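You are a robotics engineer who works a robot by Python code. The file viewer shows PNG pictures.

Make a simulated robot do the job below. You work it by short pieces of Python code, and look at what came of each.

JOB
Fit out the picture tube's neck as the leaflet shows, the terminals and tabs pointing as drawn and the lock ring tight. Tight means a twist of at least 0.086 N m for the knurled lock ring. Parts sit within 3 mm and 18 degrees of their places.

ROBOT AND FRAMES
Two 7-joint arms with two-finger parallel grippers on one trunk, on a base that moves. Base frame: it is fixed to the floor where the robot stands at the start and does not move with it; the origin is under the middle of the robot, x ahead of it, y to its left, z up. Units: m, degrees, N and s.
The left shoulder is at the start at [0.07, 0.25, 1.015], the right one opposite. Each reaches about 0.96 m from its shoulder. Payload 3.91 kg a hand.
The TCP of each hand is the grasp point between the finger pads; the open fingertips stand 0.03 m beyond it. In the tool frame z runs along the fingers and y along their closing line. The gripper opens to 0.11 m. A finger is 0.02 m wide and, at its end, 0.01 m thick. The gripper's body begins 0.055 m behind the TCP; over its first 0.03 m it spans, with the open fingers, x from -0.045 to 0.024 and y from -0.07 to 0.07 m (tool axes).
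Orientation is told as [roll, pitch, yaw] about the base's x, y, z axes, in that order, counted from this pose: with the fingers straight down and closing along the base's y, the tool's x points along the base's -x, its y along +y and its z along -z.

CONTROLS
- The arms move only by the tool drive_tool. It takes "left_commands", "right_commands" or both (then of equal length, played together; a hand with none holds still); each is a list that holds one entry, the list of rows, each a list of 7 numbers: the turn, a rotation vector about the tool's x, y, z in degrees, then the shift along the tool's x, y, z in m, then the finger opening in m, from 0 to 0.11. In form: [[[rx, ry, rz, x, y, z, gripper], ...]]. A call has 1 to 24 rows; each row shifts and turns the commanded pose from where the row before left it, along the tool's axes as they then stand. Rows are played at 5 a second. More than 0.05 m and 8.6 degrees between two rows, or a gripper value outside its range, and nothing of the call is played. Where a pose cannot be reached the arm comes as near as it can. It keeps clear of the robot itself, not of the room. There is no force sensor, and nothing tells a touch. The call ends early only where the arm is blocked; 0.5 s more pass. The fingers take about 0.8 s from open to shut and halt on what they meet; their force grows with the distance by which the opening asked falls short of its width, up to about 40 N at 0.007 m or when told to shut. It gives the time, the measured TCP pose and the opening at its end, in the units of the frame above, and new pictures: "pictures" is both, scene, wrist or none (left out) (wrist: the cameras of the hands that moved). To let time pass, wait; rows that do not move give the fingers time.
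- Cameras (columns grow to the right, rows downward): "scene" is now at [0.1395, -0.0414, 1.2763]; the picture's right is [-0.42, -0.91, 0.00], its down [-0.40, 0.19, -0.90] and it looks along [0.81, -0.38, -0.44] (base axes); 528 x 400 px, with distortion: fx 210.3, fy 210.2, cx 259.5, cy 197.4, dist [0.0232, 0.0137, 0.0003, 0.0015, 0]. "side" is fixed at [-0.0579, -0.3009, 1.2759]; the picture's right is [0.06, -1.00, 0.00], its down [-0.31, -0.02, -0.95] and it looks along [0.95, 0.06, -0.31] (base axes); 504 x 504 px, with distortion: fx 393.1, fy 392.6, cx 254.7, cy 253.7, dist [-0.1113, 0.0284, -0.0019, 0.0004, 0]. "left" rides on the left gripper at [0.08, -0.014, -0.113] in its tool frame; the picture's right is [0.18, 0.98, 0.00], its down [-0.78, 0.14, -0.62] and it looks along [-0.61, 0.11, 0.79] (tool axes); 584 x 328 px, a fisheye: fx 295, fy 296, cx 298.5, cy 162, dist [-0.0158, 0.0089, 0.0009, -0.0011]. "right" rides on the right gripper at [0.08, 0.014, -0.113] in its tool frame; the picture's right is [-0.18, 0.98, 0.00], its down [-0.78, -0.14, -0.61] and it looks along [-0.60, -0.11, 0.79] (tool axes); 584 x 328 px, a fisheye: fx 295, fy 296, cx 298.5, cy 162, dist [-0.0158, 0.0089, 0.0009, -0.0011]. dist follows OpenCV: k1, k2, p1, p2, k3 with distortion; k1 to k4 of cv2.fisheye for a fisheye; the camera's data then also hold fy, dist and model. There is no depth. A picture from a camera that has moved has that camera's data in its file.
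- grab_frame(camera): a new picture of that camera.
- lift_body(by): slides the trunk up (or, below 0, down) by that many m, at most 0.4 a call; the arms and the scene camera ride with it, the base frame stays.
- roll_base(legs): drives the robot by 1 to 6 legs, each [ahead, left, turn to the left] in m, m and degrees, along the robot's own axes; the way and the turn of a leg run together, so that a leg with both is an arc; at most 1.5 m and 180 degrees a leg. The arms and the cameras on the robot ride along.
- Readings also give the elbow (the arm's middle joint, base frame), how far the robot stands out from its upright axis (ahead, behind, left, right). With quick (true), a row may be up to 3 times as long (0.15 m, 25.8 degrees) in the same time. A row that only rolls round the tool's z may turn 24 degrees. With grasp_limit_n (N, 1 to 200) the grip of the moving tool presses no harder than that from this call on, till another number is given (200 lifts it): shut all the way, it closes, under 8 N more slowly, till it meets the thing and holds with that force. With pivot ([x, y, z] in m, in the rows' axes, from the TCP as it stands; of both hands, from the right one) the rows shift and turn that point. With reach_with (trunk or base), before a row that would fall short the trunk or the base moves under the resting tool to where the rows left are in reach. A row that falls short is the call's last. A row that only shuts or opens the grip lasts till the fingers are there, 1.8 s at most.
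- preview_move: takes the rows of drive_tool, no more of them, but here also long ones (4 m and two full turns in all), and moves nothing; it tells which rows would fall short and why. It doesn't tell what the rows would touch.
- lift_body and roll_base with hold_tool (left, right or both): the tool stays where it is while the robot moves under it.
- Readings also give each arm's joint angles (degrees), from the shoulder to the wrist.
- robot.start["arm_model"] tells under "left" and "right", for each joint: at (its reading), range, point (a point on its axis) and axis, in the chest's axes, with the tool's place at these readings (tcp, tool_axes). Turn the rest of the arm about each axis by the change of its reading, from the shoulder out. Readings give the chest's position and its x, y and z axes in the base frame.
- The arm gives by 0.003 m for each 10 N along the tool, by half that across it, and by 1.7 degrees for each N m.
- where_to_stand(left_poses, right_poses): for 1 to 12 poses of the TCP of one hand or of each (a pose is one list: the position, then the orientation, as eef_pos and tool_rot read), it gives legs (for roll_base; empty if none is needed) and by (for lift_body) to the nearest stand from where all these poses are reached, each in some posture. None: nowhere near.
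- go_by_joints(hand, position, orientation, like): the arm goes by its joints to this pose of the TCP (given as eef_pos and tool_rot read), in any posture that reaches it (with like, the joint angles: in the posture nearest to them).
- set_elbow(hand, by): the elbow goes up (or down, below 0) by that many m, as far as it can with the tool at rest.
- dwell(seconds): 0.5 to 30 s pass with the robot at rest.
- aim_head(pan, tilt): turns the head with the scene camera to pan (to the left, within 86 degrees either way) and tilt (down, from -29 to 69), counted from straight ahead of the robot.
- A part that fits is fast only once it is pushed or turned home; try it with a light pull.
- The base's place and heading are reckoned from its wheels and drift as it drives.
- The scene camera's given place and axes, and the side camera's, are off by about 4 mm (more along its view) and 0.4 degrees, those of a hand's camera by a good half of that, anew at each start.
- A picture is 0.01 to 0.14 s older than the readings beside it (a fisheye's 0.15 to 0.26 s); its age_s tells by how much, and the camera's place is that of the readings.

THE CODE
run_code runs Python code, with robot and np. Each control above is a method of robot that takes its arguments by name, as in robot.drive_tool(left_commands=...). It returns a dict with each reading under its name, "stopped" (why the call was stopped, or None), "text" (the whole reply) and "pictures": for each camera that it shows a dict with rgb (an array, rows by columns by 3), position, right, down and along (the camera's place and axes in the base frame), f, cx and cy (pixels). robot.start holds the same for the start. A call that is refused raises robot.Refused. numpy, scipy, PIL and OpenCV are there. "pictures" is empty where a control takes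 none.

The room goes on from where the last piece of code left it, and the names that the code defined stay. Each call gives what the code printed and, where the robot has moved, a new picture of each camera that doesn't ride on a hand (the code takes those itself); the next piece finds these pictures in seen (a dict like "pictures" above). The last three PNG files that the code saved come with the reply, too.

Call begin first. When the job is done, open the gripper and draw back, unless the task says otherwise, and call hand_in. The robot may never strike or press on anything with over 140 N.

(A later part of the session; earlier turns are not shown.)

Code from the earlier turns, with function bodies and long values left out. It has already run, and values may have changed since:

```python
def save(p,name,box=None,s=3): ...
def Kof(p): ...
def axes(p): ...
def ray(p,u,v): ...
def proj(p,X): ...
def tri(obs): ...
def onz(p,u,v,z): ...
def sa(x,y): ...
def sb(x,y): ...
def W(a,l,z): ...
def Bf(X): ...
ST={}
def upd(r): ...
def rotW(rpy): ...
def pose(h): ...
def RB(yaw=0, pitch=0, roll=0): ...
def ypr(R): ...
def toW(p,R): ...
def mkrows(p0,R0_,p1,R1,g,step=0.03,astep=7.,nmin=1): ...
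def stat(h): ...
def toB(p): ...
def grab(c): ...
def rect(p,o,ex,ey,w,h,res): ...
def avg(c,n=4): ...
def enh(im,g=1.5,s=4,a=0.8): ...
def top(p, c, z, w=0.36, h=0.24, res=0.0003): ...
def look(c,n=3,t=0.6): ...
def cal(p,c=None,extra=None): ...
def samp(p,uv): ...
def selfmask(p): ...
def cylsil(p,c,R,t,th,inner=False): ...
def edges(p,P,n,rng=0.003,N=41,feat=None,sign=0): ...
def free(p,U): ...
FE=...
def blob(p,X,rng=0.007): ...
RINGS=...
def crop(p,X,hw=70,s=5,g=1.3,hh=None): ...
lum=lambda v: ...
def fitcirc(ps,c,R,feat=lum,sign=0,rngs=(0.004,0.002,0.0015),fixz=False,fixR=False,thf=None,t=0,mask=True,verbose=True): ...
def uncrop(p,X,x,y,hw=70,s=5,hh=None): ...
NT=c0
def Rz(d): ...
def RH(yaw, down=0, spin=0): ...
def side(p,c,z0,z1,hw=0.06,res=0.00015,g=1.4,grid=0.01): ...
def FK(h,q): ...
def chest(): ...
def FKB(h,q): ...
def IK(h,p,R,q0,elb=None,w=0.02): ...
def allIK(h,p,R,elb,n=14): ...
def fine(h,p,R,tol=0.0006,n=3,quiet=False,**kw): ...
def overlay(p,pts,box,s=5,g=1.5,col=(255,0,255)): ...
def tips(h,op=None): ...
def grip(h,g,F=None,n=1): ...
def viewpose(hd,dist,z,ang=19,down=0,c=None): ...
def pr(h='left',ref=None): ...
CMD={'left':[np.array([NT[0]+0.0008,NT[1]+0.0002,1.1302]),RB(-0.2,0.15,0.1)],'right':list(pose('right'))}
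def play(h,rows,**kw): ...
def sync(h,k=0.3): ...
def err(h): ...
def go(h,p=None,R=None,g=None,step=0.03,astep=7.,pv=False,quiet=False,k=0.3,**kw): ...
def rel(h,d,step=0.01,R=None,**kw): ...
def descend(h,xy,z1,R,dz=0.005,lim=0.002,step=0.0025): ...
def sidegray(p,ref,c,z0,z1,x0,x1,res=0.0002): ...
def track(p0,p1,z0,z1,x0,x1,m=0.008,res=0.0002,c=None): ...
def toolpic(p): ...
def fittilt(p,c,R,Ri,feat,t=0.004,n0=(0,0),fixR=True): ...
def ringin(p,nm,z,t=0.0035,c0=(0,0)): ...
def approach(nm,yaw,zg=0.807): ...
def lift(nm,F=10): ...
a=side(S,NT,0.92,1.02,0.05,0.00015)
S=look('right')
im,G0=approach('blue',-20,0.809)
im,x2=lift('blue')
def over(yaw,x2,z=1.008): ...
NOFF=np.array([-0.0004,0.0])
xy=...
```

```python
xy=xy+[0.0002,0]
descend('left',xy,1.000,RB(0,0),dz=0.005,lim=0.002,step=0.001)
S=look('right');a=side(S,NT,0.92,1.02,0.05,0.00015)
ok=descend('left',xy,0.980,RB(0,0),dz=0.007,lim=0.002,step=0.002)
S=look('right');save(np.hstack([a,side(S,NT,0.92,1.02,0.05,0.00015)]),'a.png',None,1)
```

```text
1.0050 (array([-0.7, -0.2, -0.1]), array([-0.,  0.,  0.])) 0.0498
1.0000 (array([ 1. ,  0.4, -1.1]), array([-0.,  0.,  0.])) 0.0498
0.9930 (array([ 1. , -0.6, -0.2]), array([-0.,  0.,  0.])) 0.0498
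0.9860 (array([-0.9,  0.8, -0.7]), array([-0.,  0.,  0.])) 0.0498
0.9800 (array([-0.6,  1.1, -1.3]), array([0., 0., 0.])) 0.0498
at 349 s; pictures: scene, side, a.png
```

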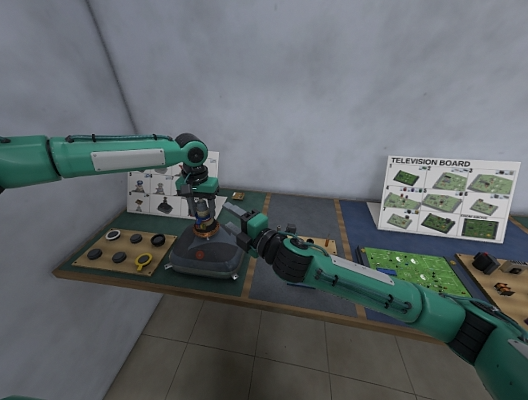

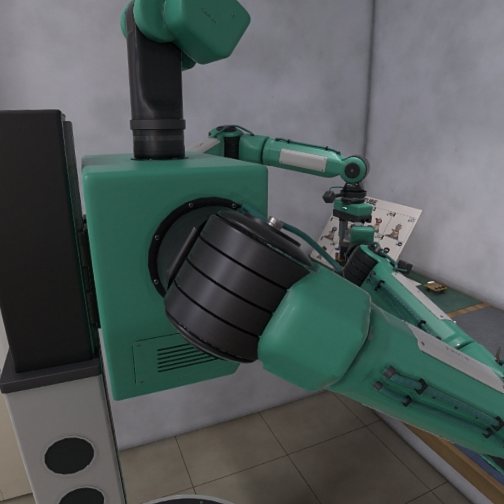

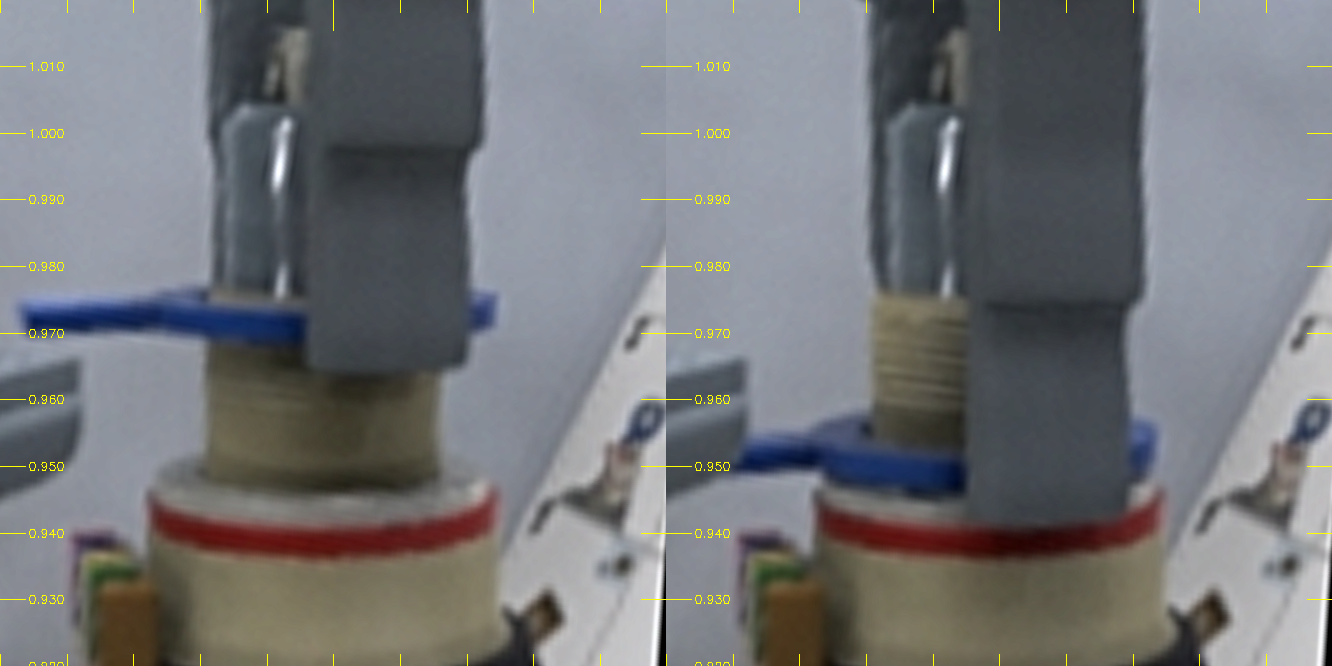

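```python
grip('left',0.068)
go('left',[*xy,1.075],RB(0,0),step=0.02)
S=look('right');a=side(S,NT,0.92,1.02,0.06,0.00015)
p=look('left');b=enh(top(cal(p),NT,0.95,0.1333,0.1333,0.0002),1.4,5);save(np.hstack([a[:666],b[:666]]),'a.png',None,1)
go('left',[0.91,0.90,1.075],RB(0,0),astep=8)
go('left',[0.915,1.0,0.98],RB(0,0))
im,G0=approach('w1',0,0.8095);print(ST['stands out'])
save(np.hstack([im,overlay(G0,[],(200,20,400,220),3,1.6)]),'c.png',None,1)
```

```text
left p [0.9012 0.6448 0.9786] ypr [-0.  -0.1 -0.1] open 0.0679 elb [0.633 0.903 1.225] q [110.2, 47.7, -112.2, 98.0, 102.3, -81.3, 47.7] t 350.0  
(array([-0.6,  0.8,  1.4]), array([-0.1,  0.1,  0. ])) left p [0.9    0.6454 1.0764] ypr [-0.  -0.1 -0.1] open 0.0679 elb [0.626 0.898 1.259] q [117.3, 46.8, -108.8, 95.0, 108.2, -90.1, 46.1] t 351.6  
(array([ 0.8, -0.2, -0.3]), array([-0.1,  0.1,  0. ])) left p [0.9108 0.8998 1.0747] ypr [-0.  -0.1 -0.1] open 0.0679 elb [0.547 0.965 1.222] q [119.0, 62.8, -112.2, 77.6, 101.6, -96.5, 13.8] t 355.1  
(array([ 3.3, -0.4,  1.5]), array([-0.1,  0.1,  0. ])) left p [0.9183 0.9996 0.9815] ypr [-0.  -0.1 -0.1] open 0.0679 elb [0.545 0.975 1.186] q [108.6, 65.5, -112.9, 66.0, 99.2, -87.6, -0.4] t 356.6  
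(array([-0.8,  2. ,  0.4]), array([ 0. ,  0.1, -0.1])) left p [0.9182 1.0529 0.9504] ypr [-0.1 -0.1 -0. ] open 0.0679 elb [0.551 0.973 1.178] q [104.5, 64.3, -114.1, 55.9, 101.4, -84.3, -9.4] t 357.4  
(array([0.4, 0.7, 0.6]), array([ 0.2,  0.3, -0.1])) left p [0.9194 1.0516 0.8256] ypr [-0.1 -0.3  0.2] open 0.068 elb [0.574 0.963 1.127] q [89.4, 61.7, -112.5, 52.1, 104.1, -71.8, -10.9] t 359.5  
circle [ 0.0003 -0.0014 -0.0418] R 0.0247 [(48, 0.14)]
offset [ 0.2689 -2.1047  0.    ]
(array([ 0.8,  0.4, -0.7]), array([ 0.2, -0.3, -0.2])) left p [0.9202 1.0494 0.8088] ypr [-0.2  0.3  0.2] open 0.068 elb [0.576 0.962 1.121] q [87.5, 61.5, -111.9, 52.0, 104.3, -69.8, -10.8] t 361.3  
centre mm [ -0.8   1.3 -24.7] tilt [0.  0.8] Ri 18.4 res 0.22
circle [-0.0001  0.0014 -0.0261] R 0.0247 [(48, 0.19)]
[0.667, 0.29, 0.741, 0.429]
at 362 s; pictures: scene, side, a.png, c.png
```

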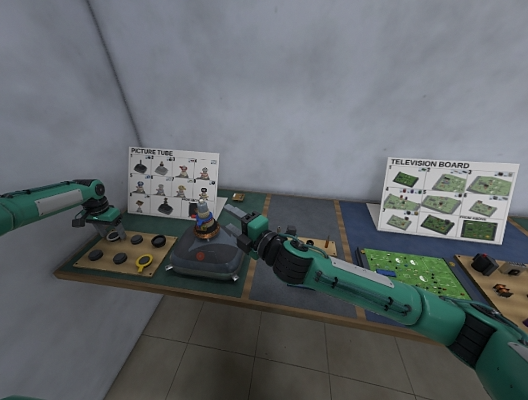

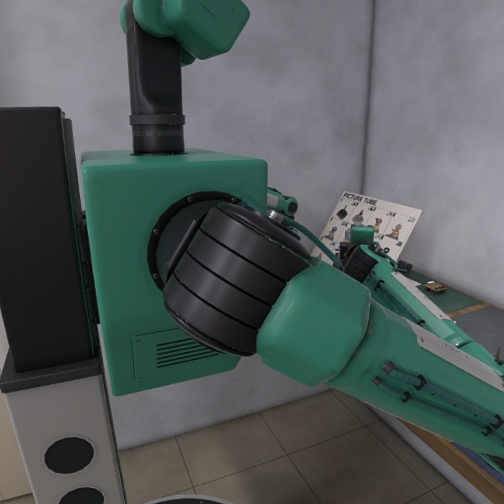

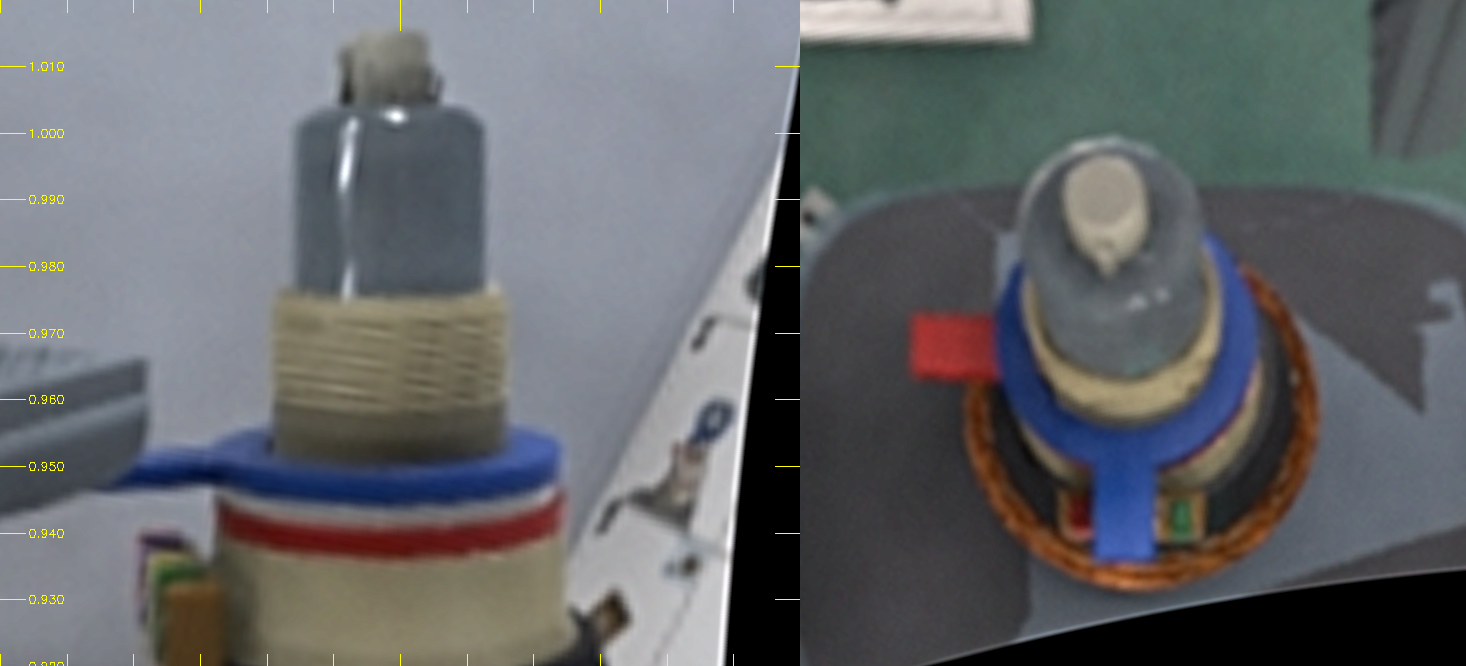

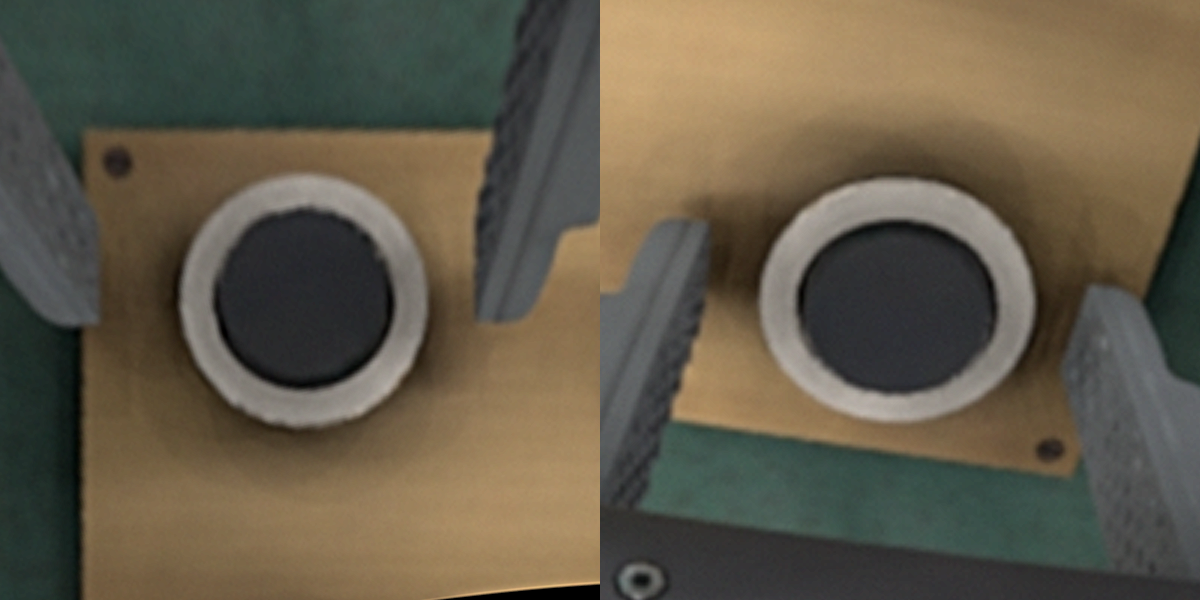

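```python
rel('left',[-0.0003,0.0005,0])
im,x2=lift('w1');save(im,'a.png',None,1)
if ST['left_opening']>0.04:
    go('left',[0.915,1.0,1.0],RB(0,0),step=0.025)
    go('left',[0.91,0.88,1.075],RB(0,0),step=0.025)
    xy,G=over(0,x2,1.010)
```

```text
left p [0.92   1.0498 0.8089] ypr [-0.1 -0.   0. ] open 0.0468 elb [0.575 0.961 1.119] q [87.3, 61.3, -111.7, 51.7, 104.2, -70.2, -11.0] t 364.5  
centre mm [  0.2   0.8 -24.1] tilt [-0.2  0.1] Ri 18.33 res 0.23
centre mm [ -0.    0.7 -23.7] tilt [-0.3 -0.3] Ri 18.21 res 0.19
left p [0.9195 1.0483 0.8396] ypr [-0.1  0.1  0.1] open 0.0468 elb [0.567 0.967 1.133] q [90.3, 62.9, -110.9, 54.0, 102.3, -73.3, -9.8] t 369.2  
(array([-0.3, -1.8,  1.1]), array([ 0.1, -0.1, -0.1])) left p [0.9147 0.9982 1.0011] ypr [-0.1  0.1  0.1] open 0.0468 elb [0.538 0.981 1.191] q [109.2, 66.1, -110.7, 66.9, 97.9, -89.9, 0.2] t 371.1  
(array([-1.7, -2.6, -0.9]), array([ 0.3, -0. , -0.2])) left p [0.9083 0.8774 1.0741] ypr [-0.2 -0.   0.3] open 0.0468 elb [0.548 0.967 1.218] q [114.6, 63.3, -106.5, 81.1, 99.4, -97.1, 17.7] t 372.6  
(array([-0.2, -0.9,  0.5]), array([ 0.3,  0.1, -0.2])) left p [0.8999 0.6439 1.0755] ypr [-0.2 -0.1  0.3] open 0.0468 elb [0.628 0.901 1.251] q [114.6, 47.4, -105.3, 95.4, 106.2, -91.7, 46.9] t 374.7  
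(array([ 0.5, -0.5, -0.6]), array([-0. , -0. , -0.1])) left p [0.9005 0.6443 1.0494] ypr [-0.1 -0.   0. ] open 0.0468 elb [0.629 0.899 1.241] q [112.1, 48.0, -105.7, 96.4, 104.3, -89.4, 47.2] t 376.0  
(array([-0.1, -1. , -0.8]), array([ 0. ,  0.1, -0.1])) left p [0.9    0.6438 1.0092] ypr [-0.1 -0.1 -0. ] open 0.0468 elb [0.633 0.903 1.227] q [109.6, 48.2, -107.8, 97.6, 102.2, -85.5, 47.8] t 378.4
at 380 s; pictures: scene, side, a.png, b.png
```

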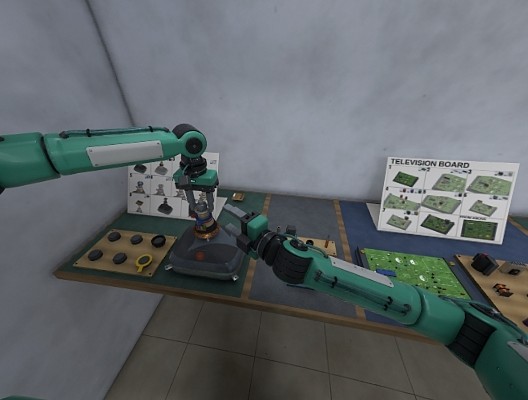

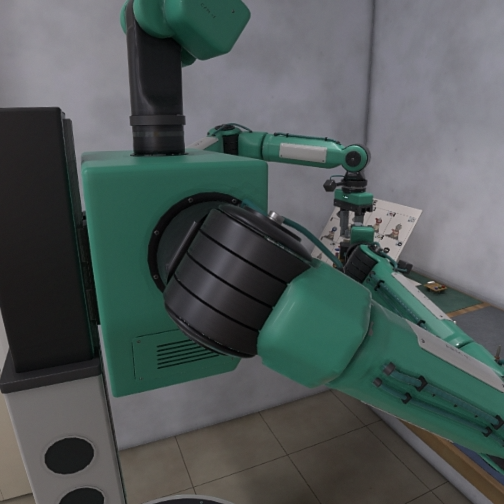

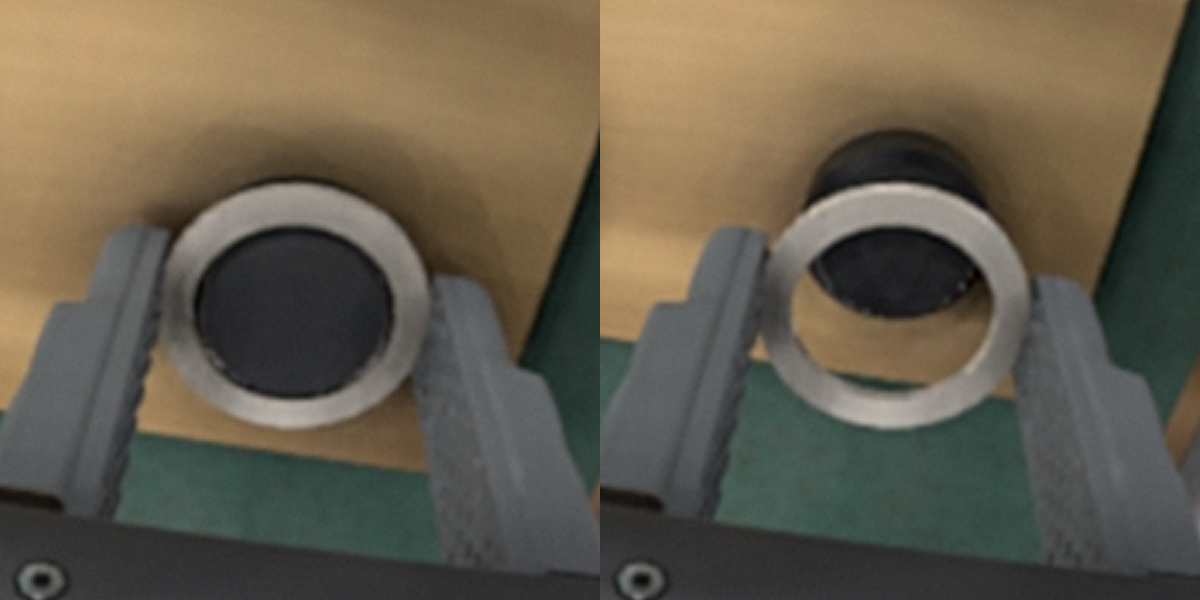

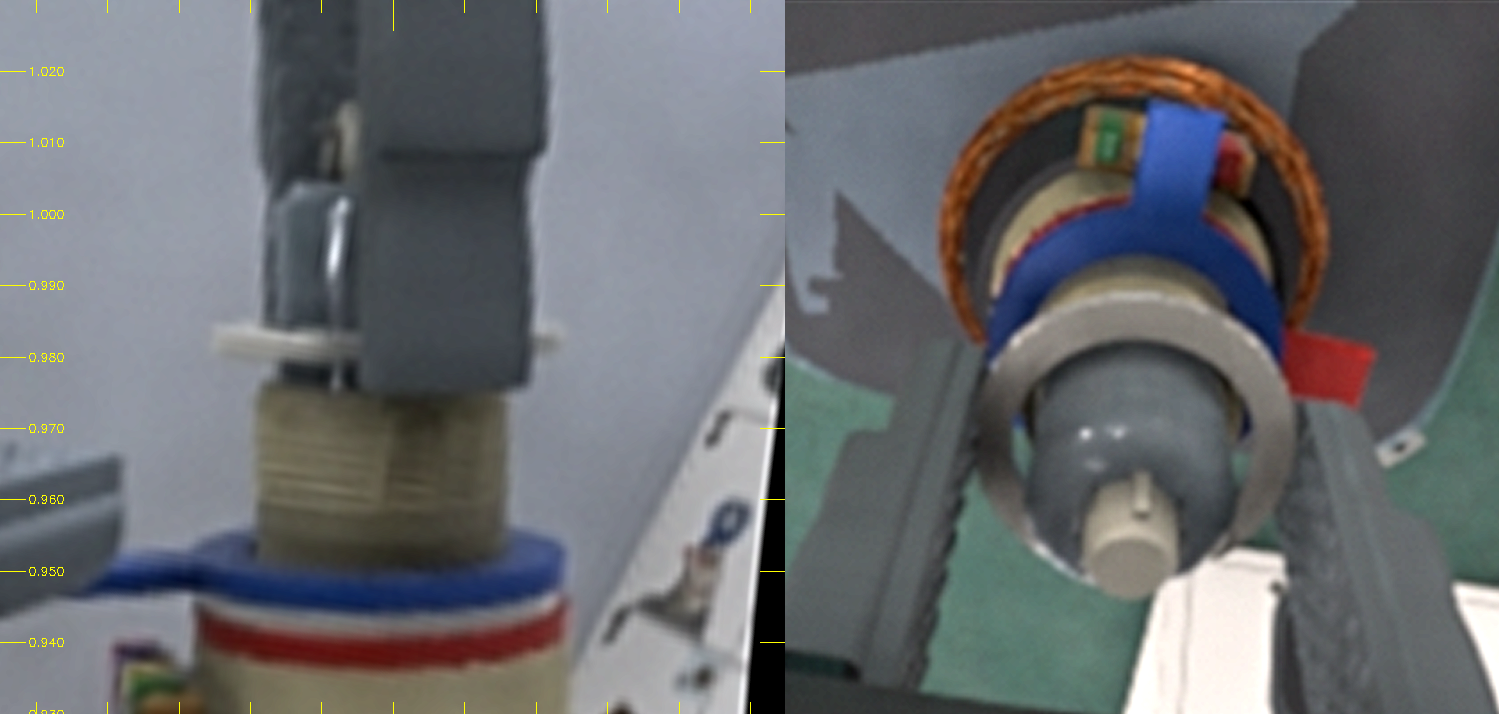

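```python
xy=xy+[-0.0008,-0.0004]
go('left',[*xy,1.009],RB(0,0),k=0,quiet=True)
descend('left',xy,1.000,RB(0,0),dz=0.005,lim=0.002,step=0.001)
S=look('right');a=side(S,NT,0.92,1.02,0.05,0.00015)
ok=descend('left',xy,0.987,RB(0,0),dz=0.007,lim=0.002,step=0.002)
S=look('right');save(np.hstack([a,side(S,NT,0.92,1.02,0.05,0.00015)]),'a.png',None,1)
```

```text
1.0040 (array([ 1.2, -0.3, -2.1]), array([ 0.1,  0.1, -0.1])) 0.0468
1.0000 (array([ 0.2,  0.6, -1.2]), array([ 0.1, -0. , -0.1])) 0.0468
0.9930 (array([ 0.3,  0. , -1.8]), array([ 0. ,  0.1, -0.1])) 0.0468
0.9870 (array([ 0.3,  1.5, -0.7]), array([ 0. ,  0.1, -0.1])) 0.0468
at 386 s; pictures: scene, side, a.png
```

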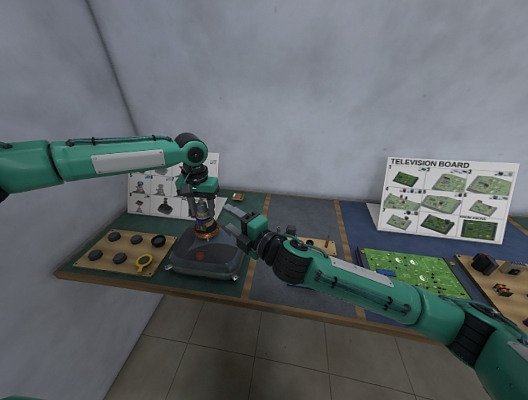

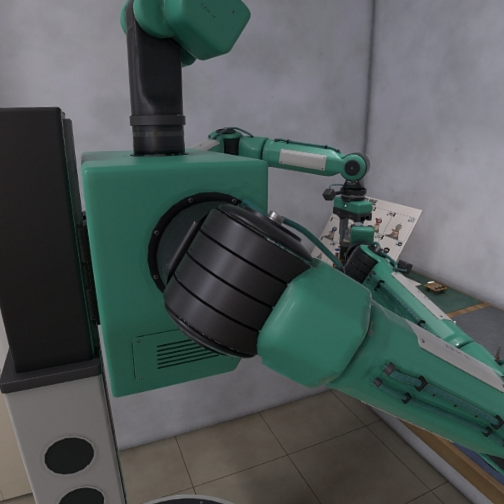

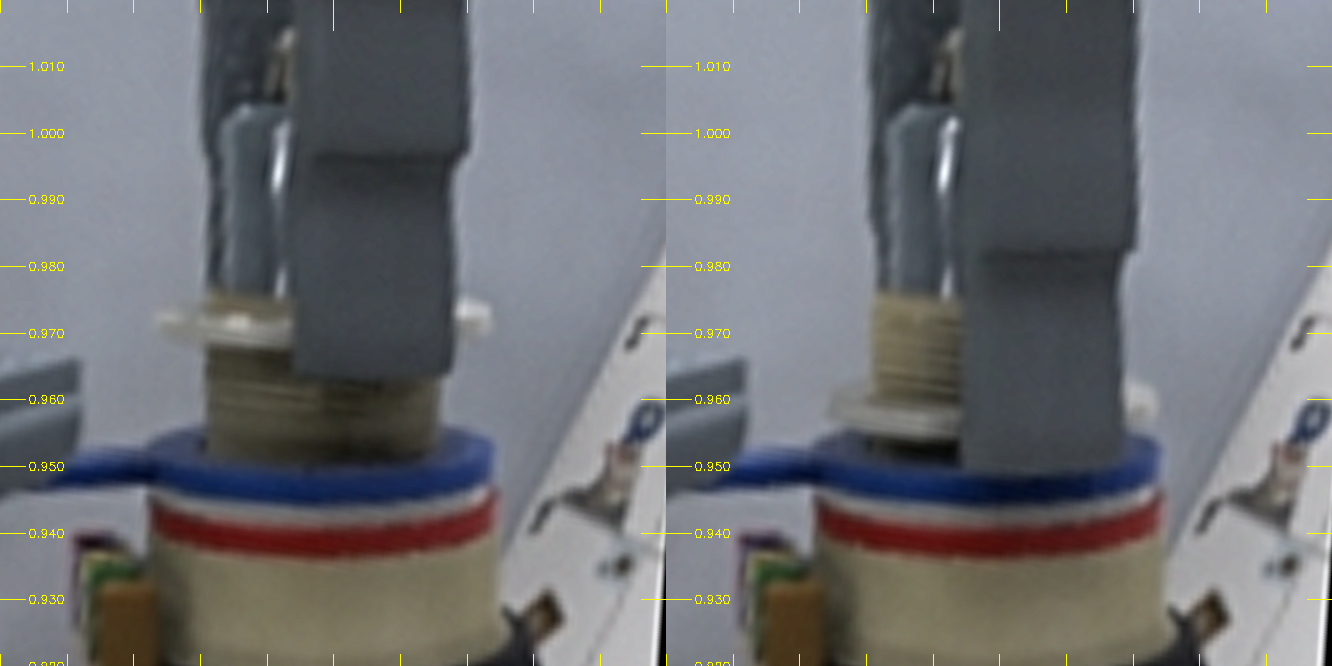

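```python
grip('left',0.066)
go('left',[*xy,1.075],RB(0,0),step=0.02)
S=look('right');save(side(S,NT,0.92,1.02,0.06,0.00015),'a.png',None,1)
go('left',[0.84,0.86,1.075],RB(12,0),astep=8)
RINGS['yel'][2]=0.7843
im,G0=approach('yel',12.5,0.809)
save(np.hstack([im,overlay(G0,[],(200,20,400,220),3,1.6)]),'c.png',None,1)
```

```text
left p [0.9    0.6457 0.9862] ypr [-0.1 -0.1 -0. ] open 0.066 elb [0.637 0.904 1.216] q [107.5, 48.4, -108.1, 98.1, 100.5, -83.6, 48.2] t 386.6  
(array([ 1. , -0.2,  0.3]), array([ 0. ,  0.1, -0.1])) left p [0.9003 0.6442 1.0753] ypr [-0.1 -0.1 -0. ] open 0.066 elb [0.627 0.901 1.249] q [113.7, 47.6, -104.3, 95.4, 105.7, -91.9, 46.9] t 388.2  
(array([-1.4, -0.2, -0.1]), array([-0.1, -0. ,  0. ])) left p [0.8386 0.8598 1.0749] ypr [12.  -0.  -0.1] open 0.066 elb [0.497 0.994 1.203] q [119.5, 71.9, -107.6, 96.5, 100.1, -99.3, 37.0] t 391.0  
(array([ 0.8,  1.5, -1. ]), array([-0.1,  0.2,  0. ])) left p [0.8278 0.8624 0.949 ] ypr [12.5 -0.2 -0.1] open 0.066 elb [0.485 1.006 1.17 ] q [109.4, 75.4, -112.8, 101.5, 93.9, -85.2, 38.4] t 392.4  
(array([-1.7, -1.7, -1.3]), array([-0.2,  0.2,  0. ])) left p [0.8253 0.8592 0.8237] ypr [12.5 -0.2 -0.2] open 0.066 elb [0.504 0.997 1.148] q [97.3, 72.6, -117.7, 98.8, 88.9, -69.2, 39.4] t 393.9  
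circle [ 0.0025  0.0013 -0.0403] R 0.0264 [(45, 0.19)]
offset [2.3045 1.1601 0.    ]
(array([ 0.4,  0.6, -1.5]), array([-0.2,  0.2,  0. ])) left p [0.8292 0.8621 0.8075] ypr [12.5 -0.2 -0.2] open 0.066 elb [0.511 0.995 1.143] q [95.5, 71.7, -117.7, 97.2, 88.8, -67.4, 38.8] t 395.4  
centre mm [ -3.   -0.8 -22.4] tilt [0.4 0.3] Ri 18.17 res 0.23
circle [-0.0019 -0.0006 -0.0247] R 0.0262 [(45, 0.23)]
at 396 s; pictures: scene, side, a.png, c.png
```

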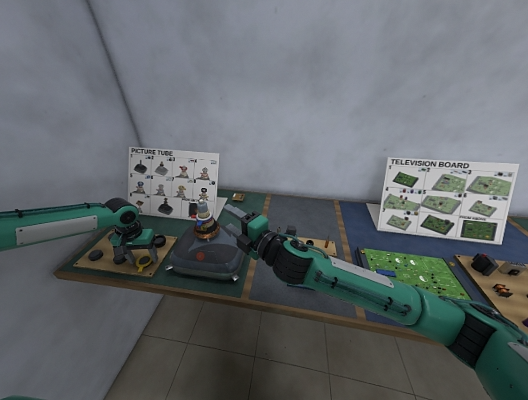

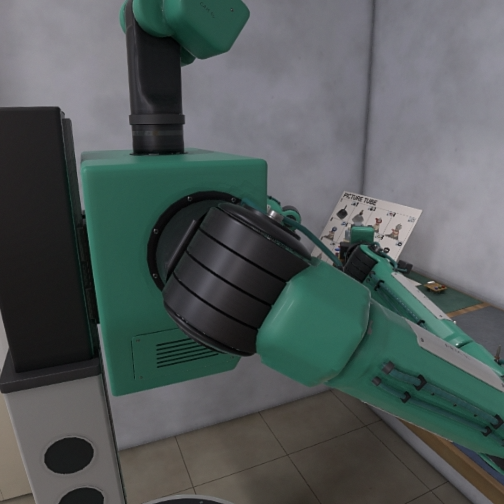

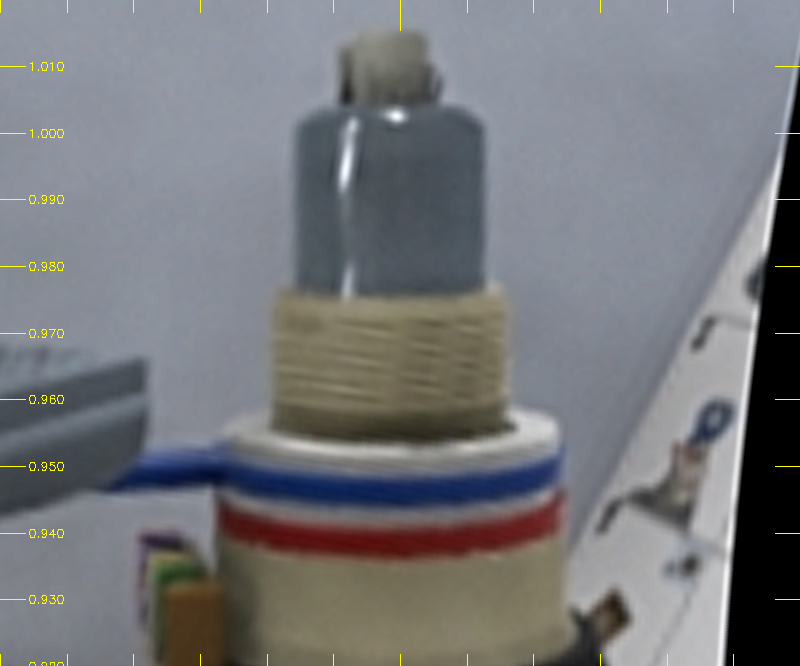

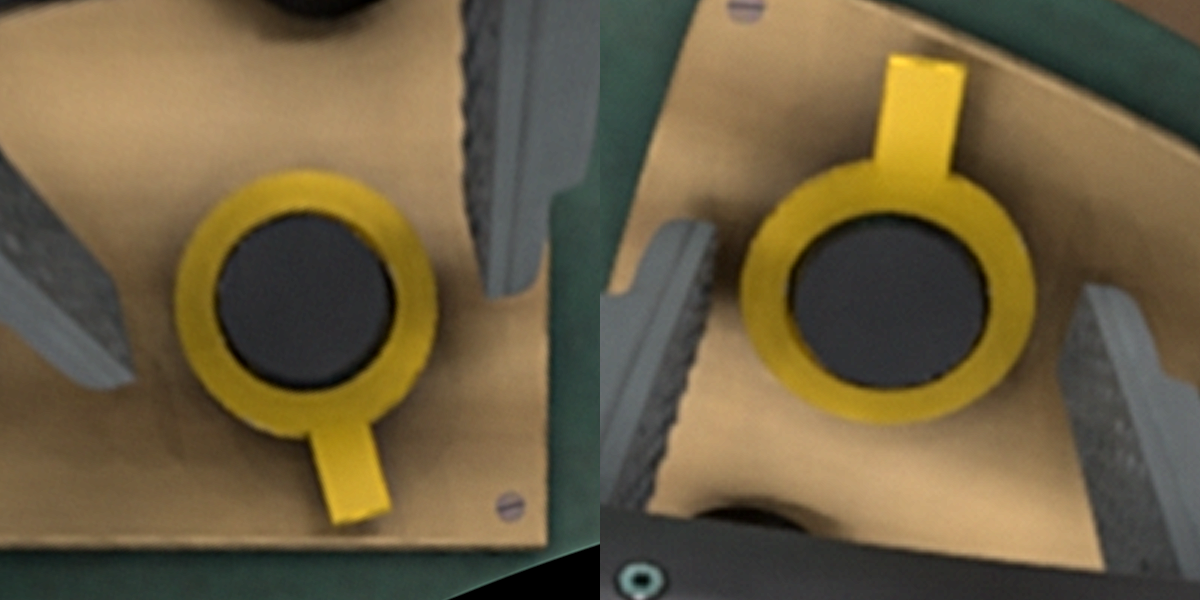

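```python
d=Rz(12.5)@np.array([-0.0022,-0.0013,0.0008]);go('left',CMD['left'][0]+d,RB(14.5,0),k=0)
G=look('left');x=fittilt(G,[0,0,-0.024],0.026,0.018,FE['yel'],t=0.0035)
if np.hypot(x[0],x[1]-0.0007)>0.0012:
    d=Rz(14.5)@np.array([x[0],x[1]-0.0007,0])*0.7;rel('left',d);G=look('left');x=fittilt(G,[0,0,-0.024],0.026,0.018,FE['yel'],t=0.0035)
im,x2=lift('yel');save(im,'a.png',None,1)
if ST['left_opening']>0.04:
    go('left',[0.84,0.87,1.075],RB(14.5,0),step=0.025)
    xy,G=over(90,x2,1.011)
```

```text
(array([-0.1,  1.4,  0.9]), array([-0.1, -0.4,  0.1])) left p [0.8268 0.8612 0.8107] ypr [14.6  0.4 -0.2] open 0.066 elb [0.511 0.997 1.146] q [95.6, 72.2, -117.6, 98.1, 88.2, -67.3, 41.5] t 396.6  
centre mm [ -0.3   0.4 -25.9] tilt [0.6 0.1] Ri 18.22 res 0.24
left p [0.8275 0.8603 0.8124] ypr [14.5 -0.  -0.1] open 0.0498 elb [0.509 0.994 1.146] q [96.0, 71.7, -118.4, 97.8, 88.5, -67.1, 41.4] t 399.0  
centre mm [ -0.7   0.8 -24.5] tilt [0.1 0.1] Ri 18.15 res 0.33
centre mm [ -1.    0.6 -23.6] tilt [-0.6  1. ] Ri 18.35 res 0.3
left p [0.8274 0.8589 0.8396] ypr [14.5 -0.  -0.1] open 0.0498 elb [0.502 0.997 1.151] q [98.2, 73.0, -116.5, 99.3, 89.2, -71.1, 41.4] t 403.7  
(array([-0.8, -0.6, -1.5]), array([-0.1, -0. ,  0. ])) left p [0.8392 0.8694 1.0735] ypr [14.5 -0.  -0.1] open 0.0498 elb [0.493 0.996 1.199] q [118.7, 72.2, -106.0, 95.1, 99.4, -100.3, 38.0] t 406.2  
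(array([ 1.7,  0.8, -0.8]), array([-0.1, -0. ,  0.1])) left p [0.9017 0.6466 1.0742] ypr [90.1 -0.1 -0. ] open 0.0498 elb [0.625 0.899 1.256] q [116.5, 47.1, -107.6, 94.8, 107.7, -90.8, 136.2] t 408.8  
(array([ 1.1,  0.2, -0.6]), array([-0.1,  0. , -0.2])) left p [0.901  0.6461 1.0494] ypr [89.8 -0.1 -0. ] open 0.0498 elb [0.629 0.901 1.247] q [114.4, 47.6, -108.0, 96.2, 106.0, -88.6, 136.7] t 410.0  
(array([ 0.8,  0.1, -1.7]), array([-0.1,  0. ,  0. ])) left p [0.9007 0.646  1.0093] ypr [90.  -0.1  0. ] open 0.0498 elb [0.63  0.901 1.227] q [110.9, 48.2, -108.7, 97.5, 103.1, -85.3, 137.4] t 412.4
at 414 s; pictures: scene, side, a.png, b.png
```

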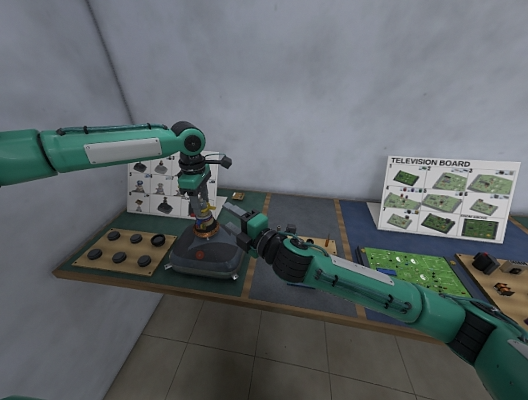

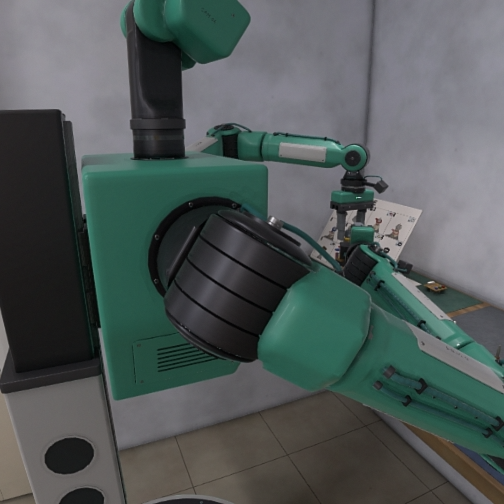

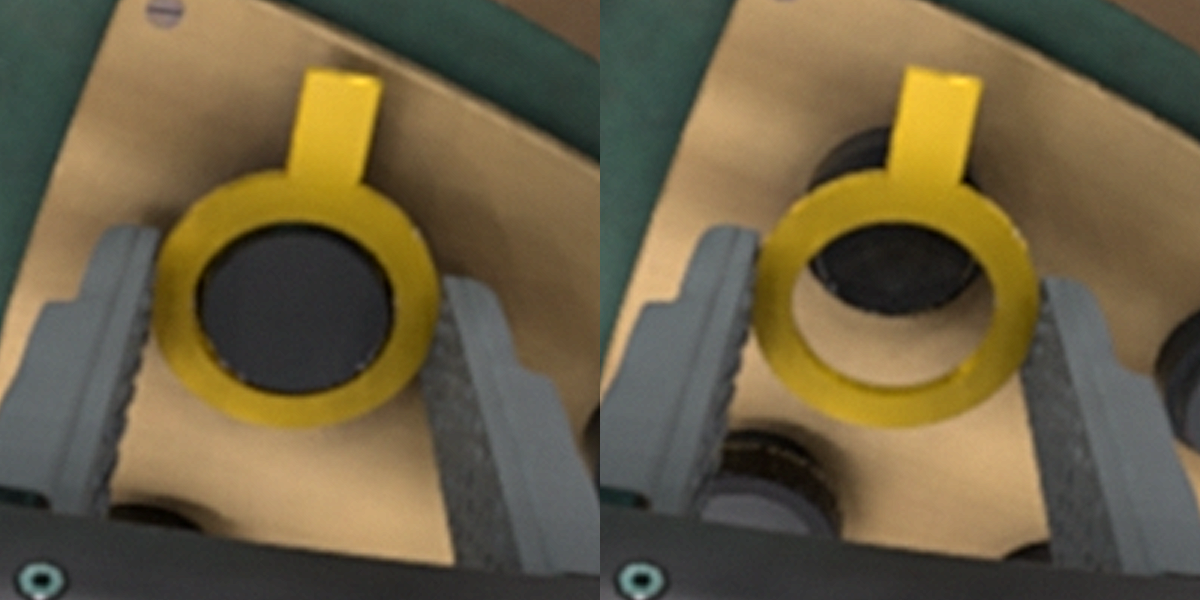

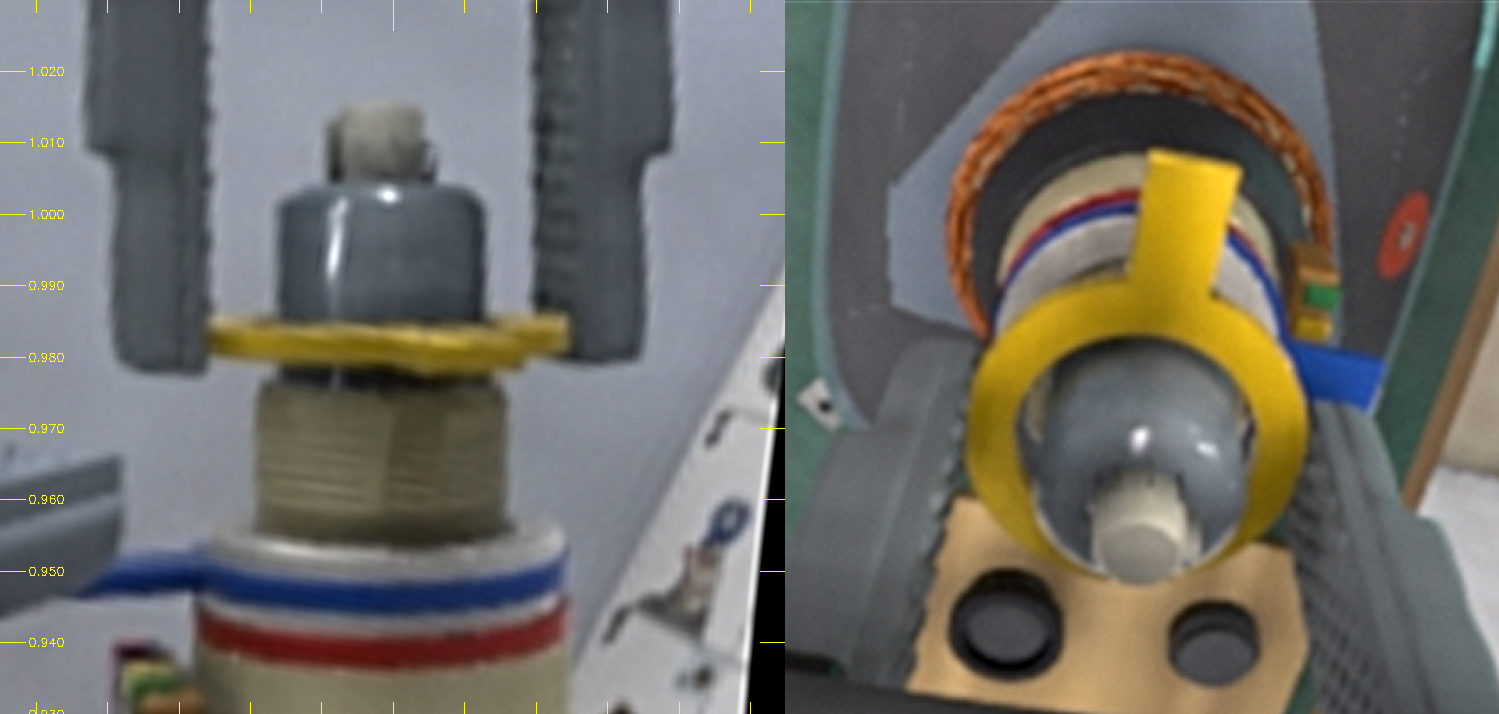

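```python
xy=xy+[-0.0002,-0.0008]
go('left',[*xy,1.010],RB(90,0),k=0,quiet=True)
descend('left',xy,1.000,RB(90,0),dz=0.005,lim=0.002,step=0.001)
S=look('right');a=side(S,NT,0.92,1.02,0.05,0.00015)
ok=descend('left',xy,0.9865,RB(90,0),dz=0.007,lim=0.002,step=0.002)
S=look('right');save(np.hstack([a,side(S,NT,0.92,1.02,0.05,0.00015)]),'a.png',None,1)
```

```text
1.0050 (array([ 0.9, -0.6, -2.2]), array([-0.1,  0. ,  0. ])) 0.0498
1.0000 (array([-0.1, -1.1,  0.8]), array([-0.1,  0. ,  0. ])) 0.0498
0.9930 (array([ 1.1,  0.7, -0.7]), array([-0.1,  0. ,  0. ])) 0.0498
0.9865 (array([-1.1, -0. , -0.9]), array([-0.1, -0.1,  0. ])) 0.0498
at 420 s; pictures: scene, side, a.png
```

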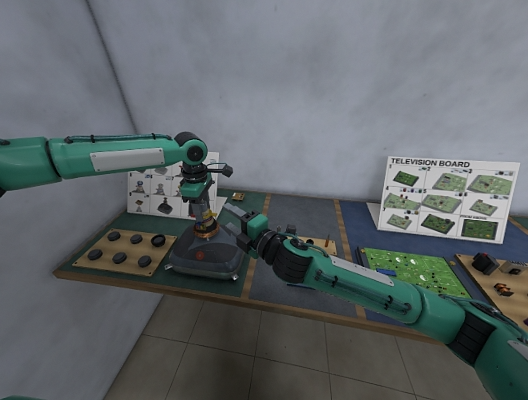

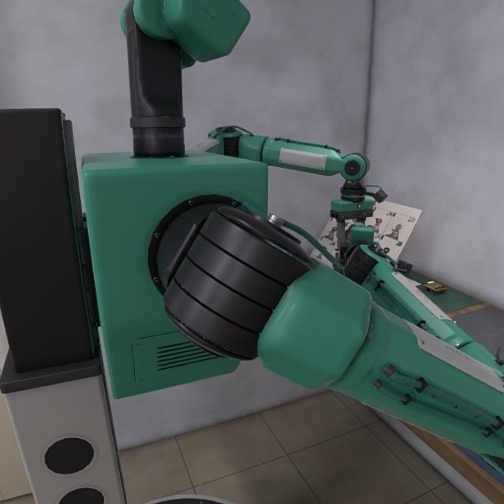

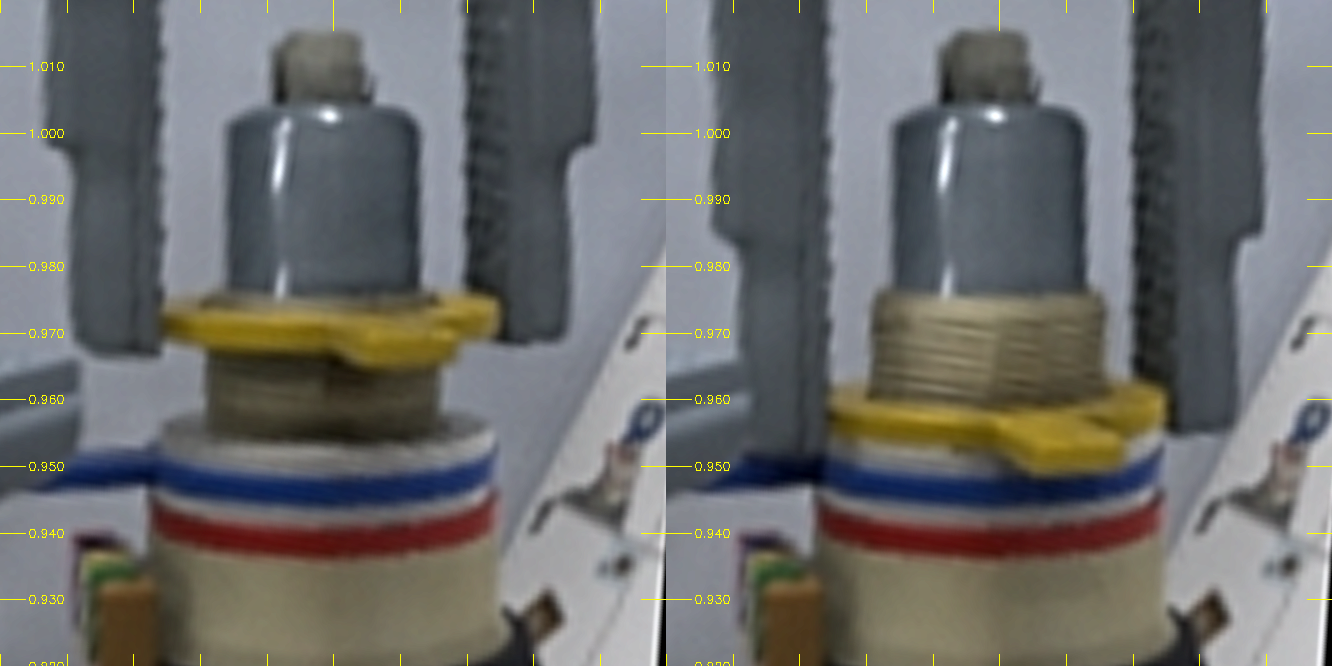

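```python
grip('left',0.068)
go('left',[*xy,1.075],RB(90,0),step=0.02)
S=look('right');a=side(S,NT,0.92,1.02,0.06,0.00015);SR=S
go('left',[*xy,1.075],RB(0,0),astep=8)
p=look('left');b=enh(top(cal(p),NT,0.955,0.1333,0.1333,0.0002),1.4,5);save(np.hstack([a[:666],b[:666]]),'a.png',None,1)
go('left',[0.917,0.86,1.075],RB(0,0),astep=8)
go('left',[0.917,0.86,0.86],RB(0,0),g=0.075)
L1=look('left')
go('left',[0.917,0.86,0.86],RB(60,0),astep=8)
L2=look('left')
go('left',[0.90,0.86,0.84],RB(0,25),astep=8)
L3=look('left')
XL=[0.917,0.86,0.785]
save(np.hstack([crop(p,XL,60,4,2.2) for p in(L1,L2,L3)]),'b.png',None,1)
```

```text
left p [0.9003 0.6449 0.9864] ypr [89.9  0.5  0.1] open 0.0681 elb [0.635 0.902 1.22 ] q [109.1, 47.9, -110.1, 97.9, 101.5, -83.0, 138.0] t 421.5  
(array([ 0.5, -0. ,  0.6]), array([ 0.5,  0.1, -0.1])) left p [0.9002 0.645  1.0756] ypr [89.9  0.5  0.1] open 0.0681 elb [0.626 0.899 1.253] q [115.9, 47.1, -106.6, 95.0, 107.1, -91.5, 136.4] t 423.1  
(array([-0.1,  0.3,  0.2]), array([-0.3, -0.1, -0.1])) left p [0.8996 0.6453 1.0752] ypr [-0.1  0.1 -0.3] open 0.0681 elb [0.627 0.901 1.236] q [112.1, 47.9, -101.0, 95.1, 105.0, -94.0, 47.2] t 426.4  
(array([-2. ,  1. ,  0.7]), array([ 0. , -0.2,  0. ])) left p [0.915  0.861  1.0757] ypr [0.  0.2 0. ] open 0.0681 elb [0.562 0.964 1.208] q [111.8, 61.9, -101.4, 81.1, 98.5, -99.0, 19.8] t 429.0  
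(array([-1.3,  0.6, -0. ]), array([ 0. , -0.1,  0. ])) left p [0.9157 0.8606 0.86  ] ypr [0.  0.1 0. ] open 0.075 elb [0.567 0.967 1.144] q [96.2, 62.5, -110.3, 83.2, 94.5, -75.5, 20.5] t 431.0  
(array([ 0.5,  1.4, -0.6]), array([-0. , -0.1,  0.3])) left p [0.9175 0.8614 0.8594] ypr [60.3 -0.  -0.1] open 0.075 elb [0.568 0.968 1.143] q [95.5, 62.5, -109.5, 82.8, 94.4, -75.5, 80.7] t 433.5  
(array([ 1. ,  0.5, -0.2]), array([ 0.5, -0.1, -0.2])) left p [0.901  0.8605 0.8398] ypr [-0.4 25.1  0.5] open 0.075 elb [0.496 1.001 1.134] q [94.9, 74.2, -113.1, 100.5, 72.6, -50.1, 34.6] t 436.2
at 437 s; pictures: scene, side, a.png, b.png
```

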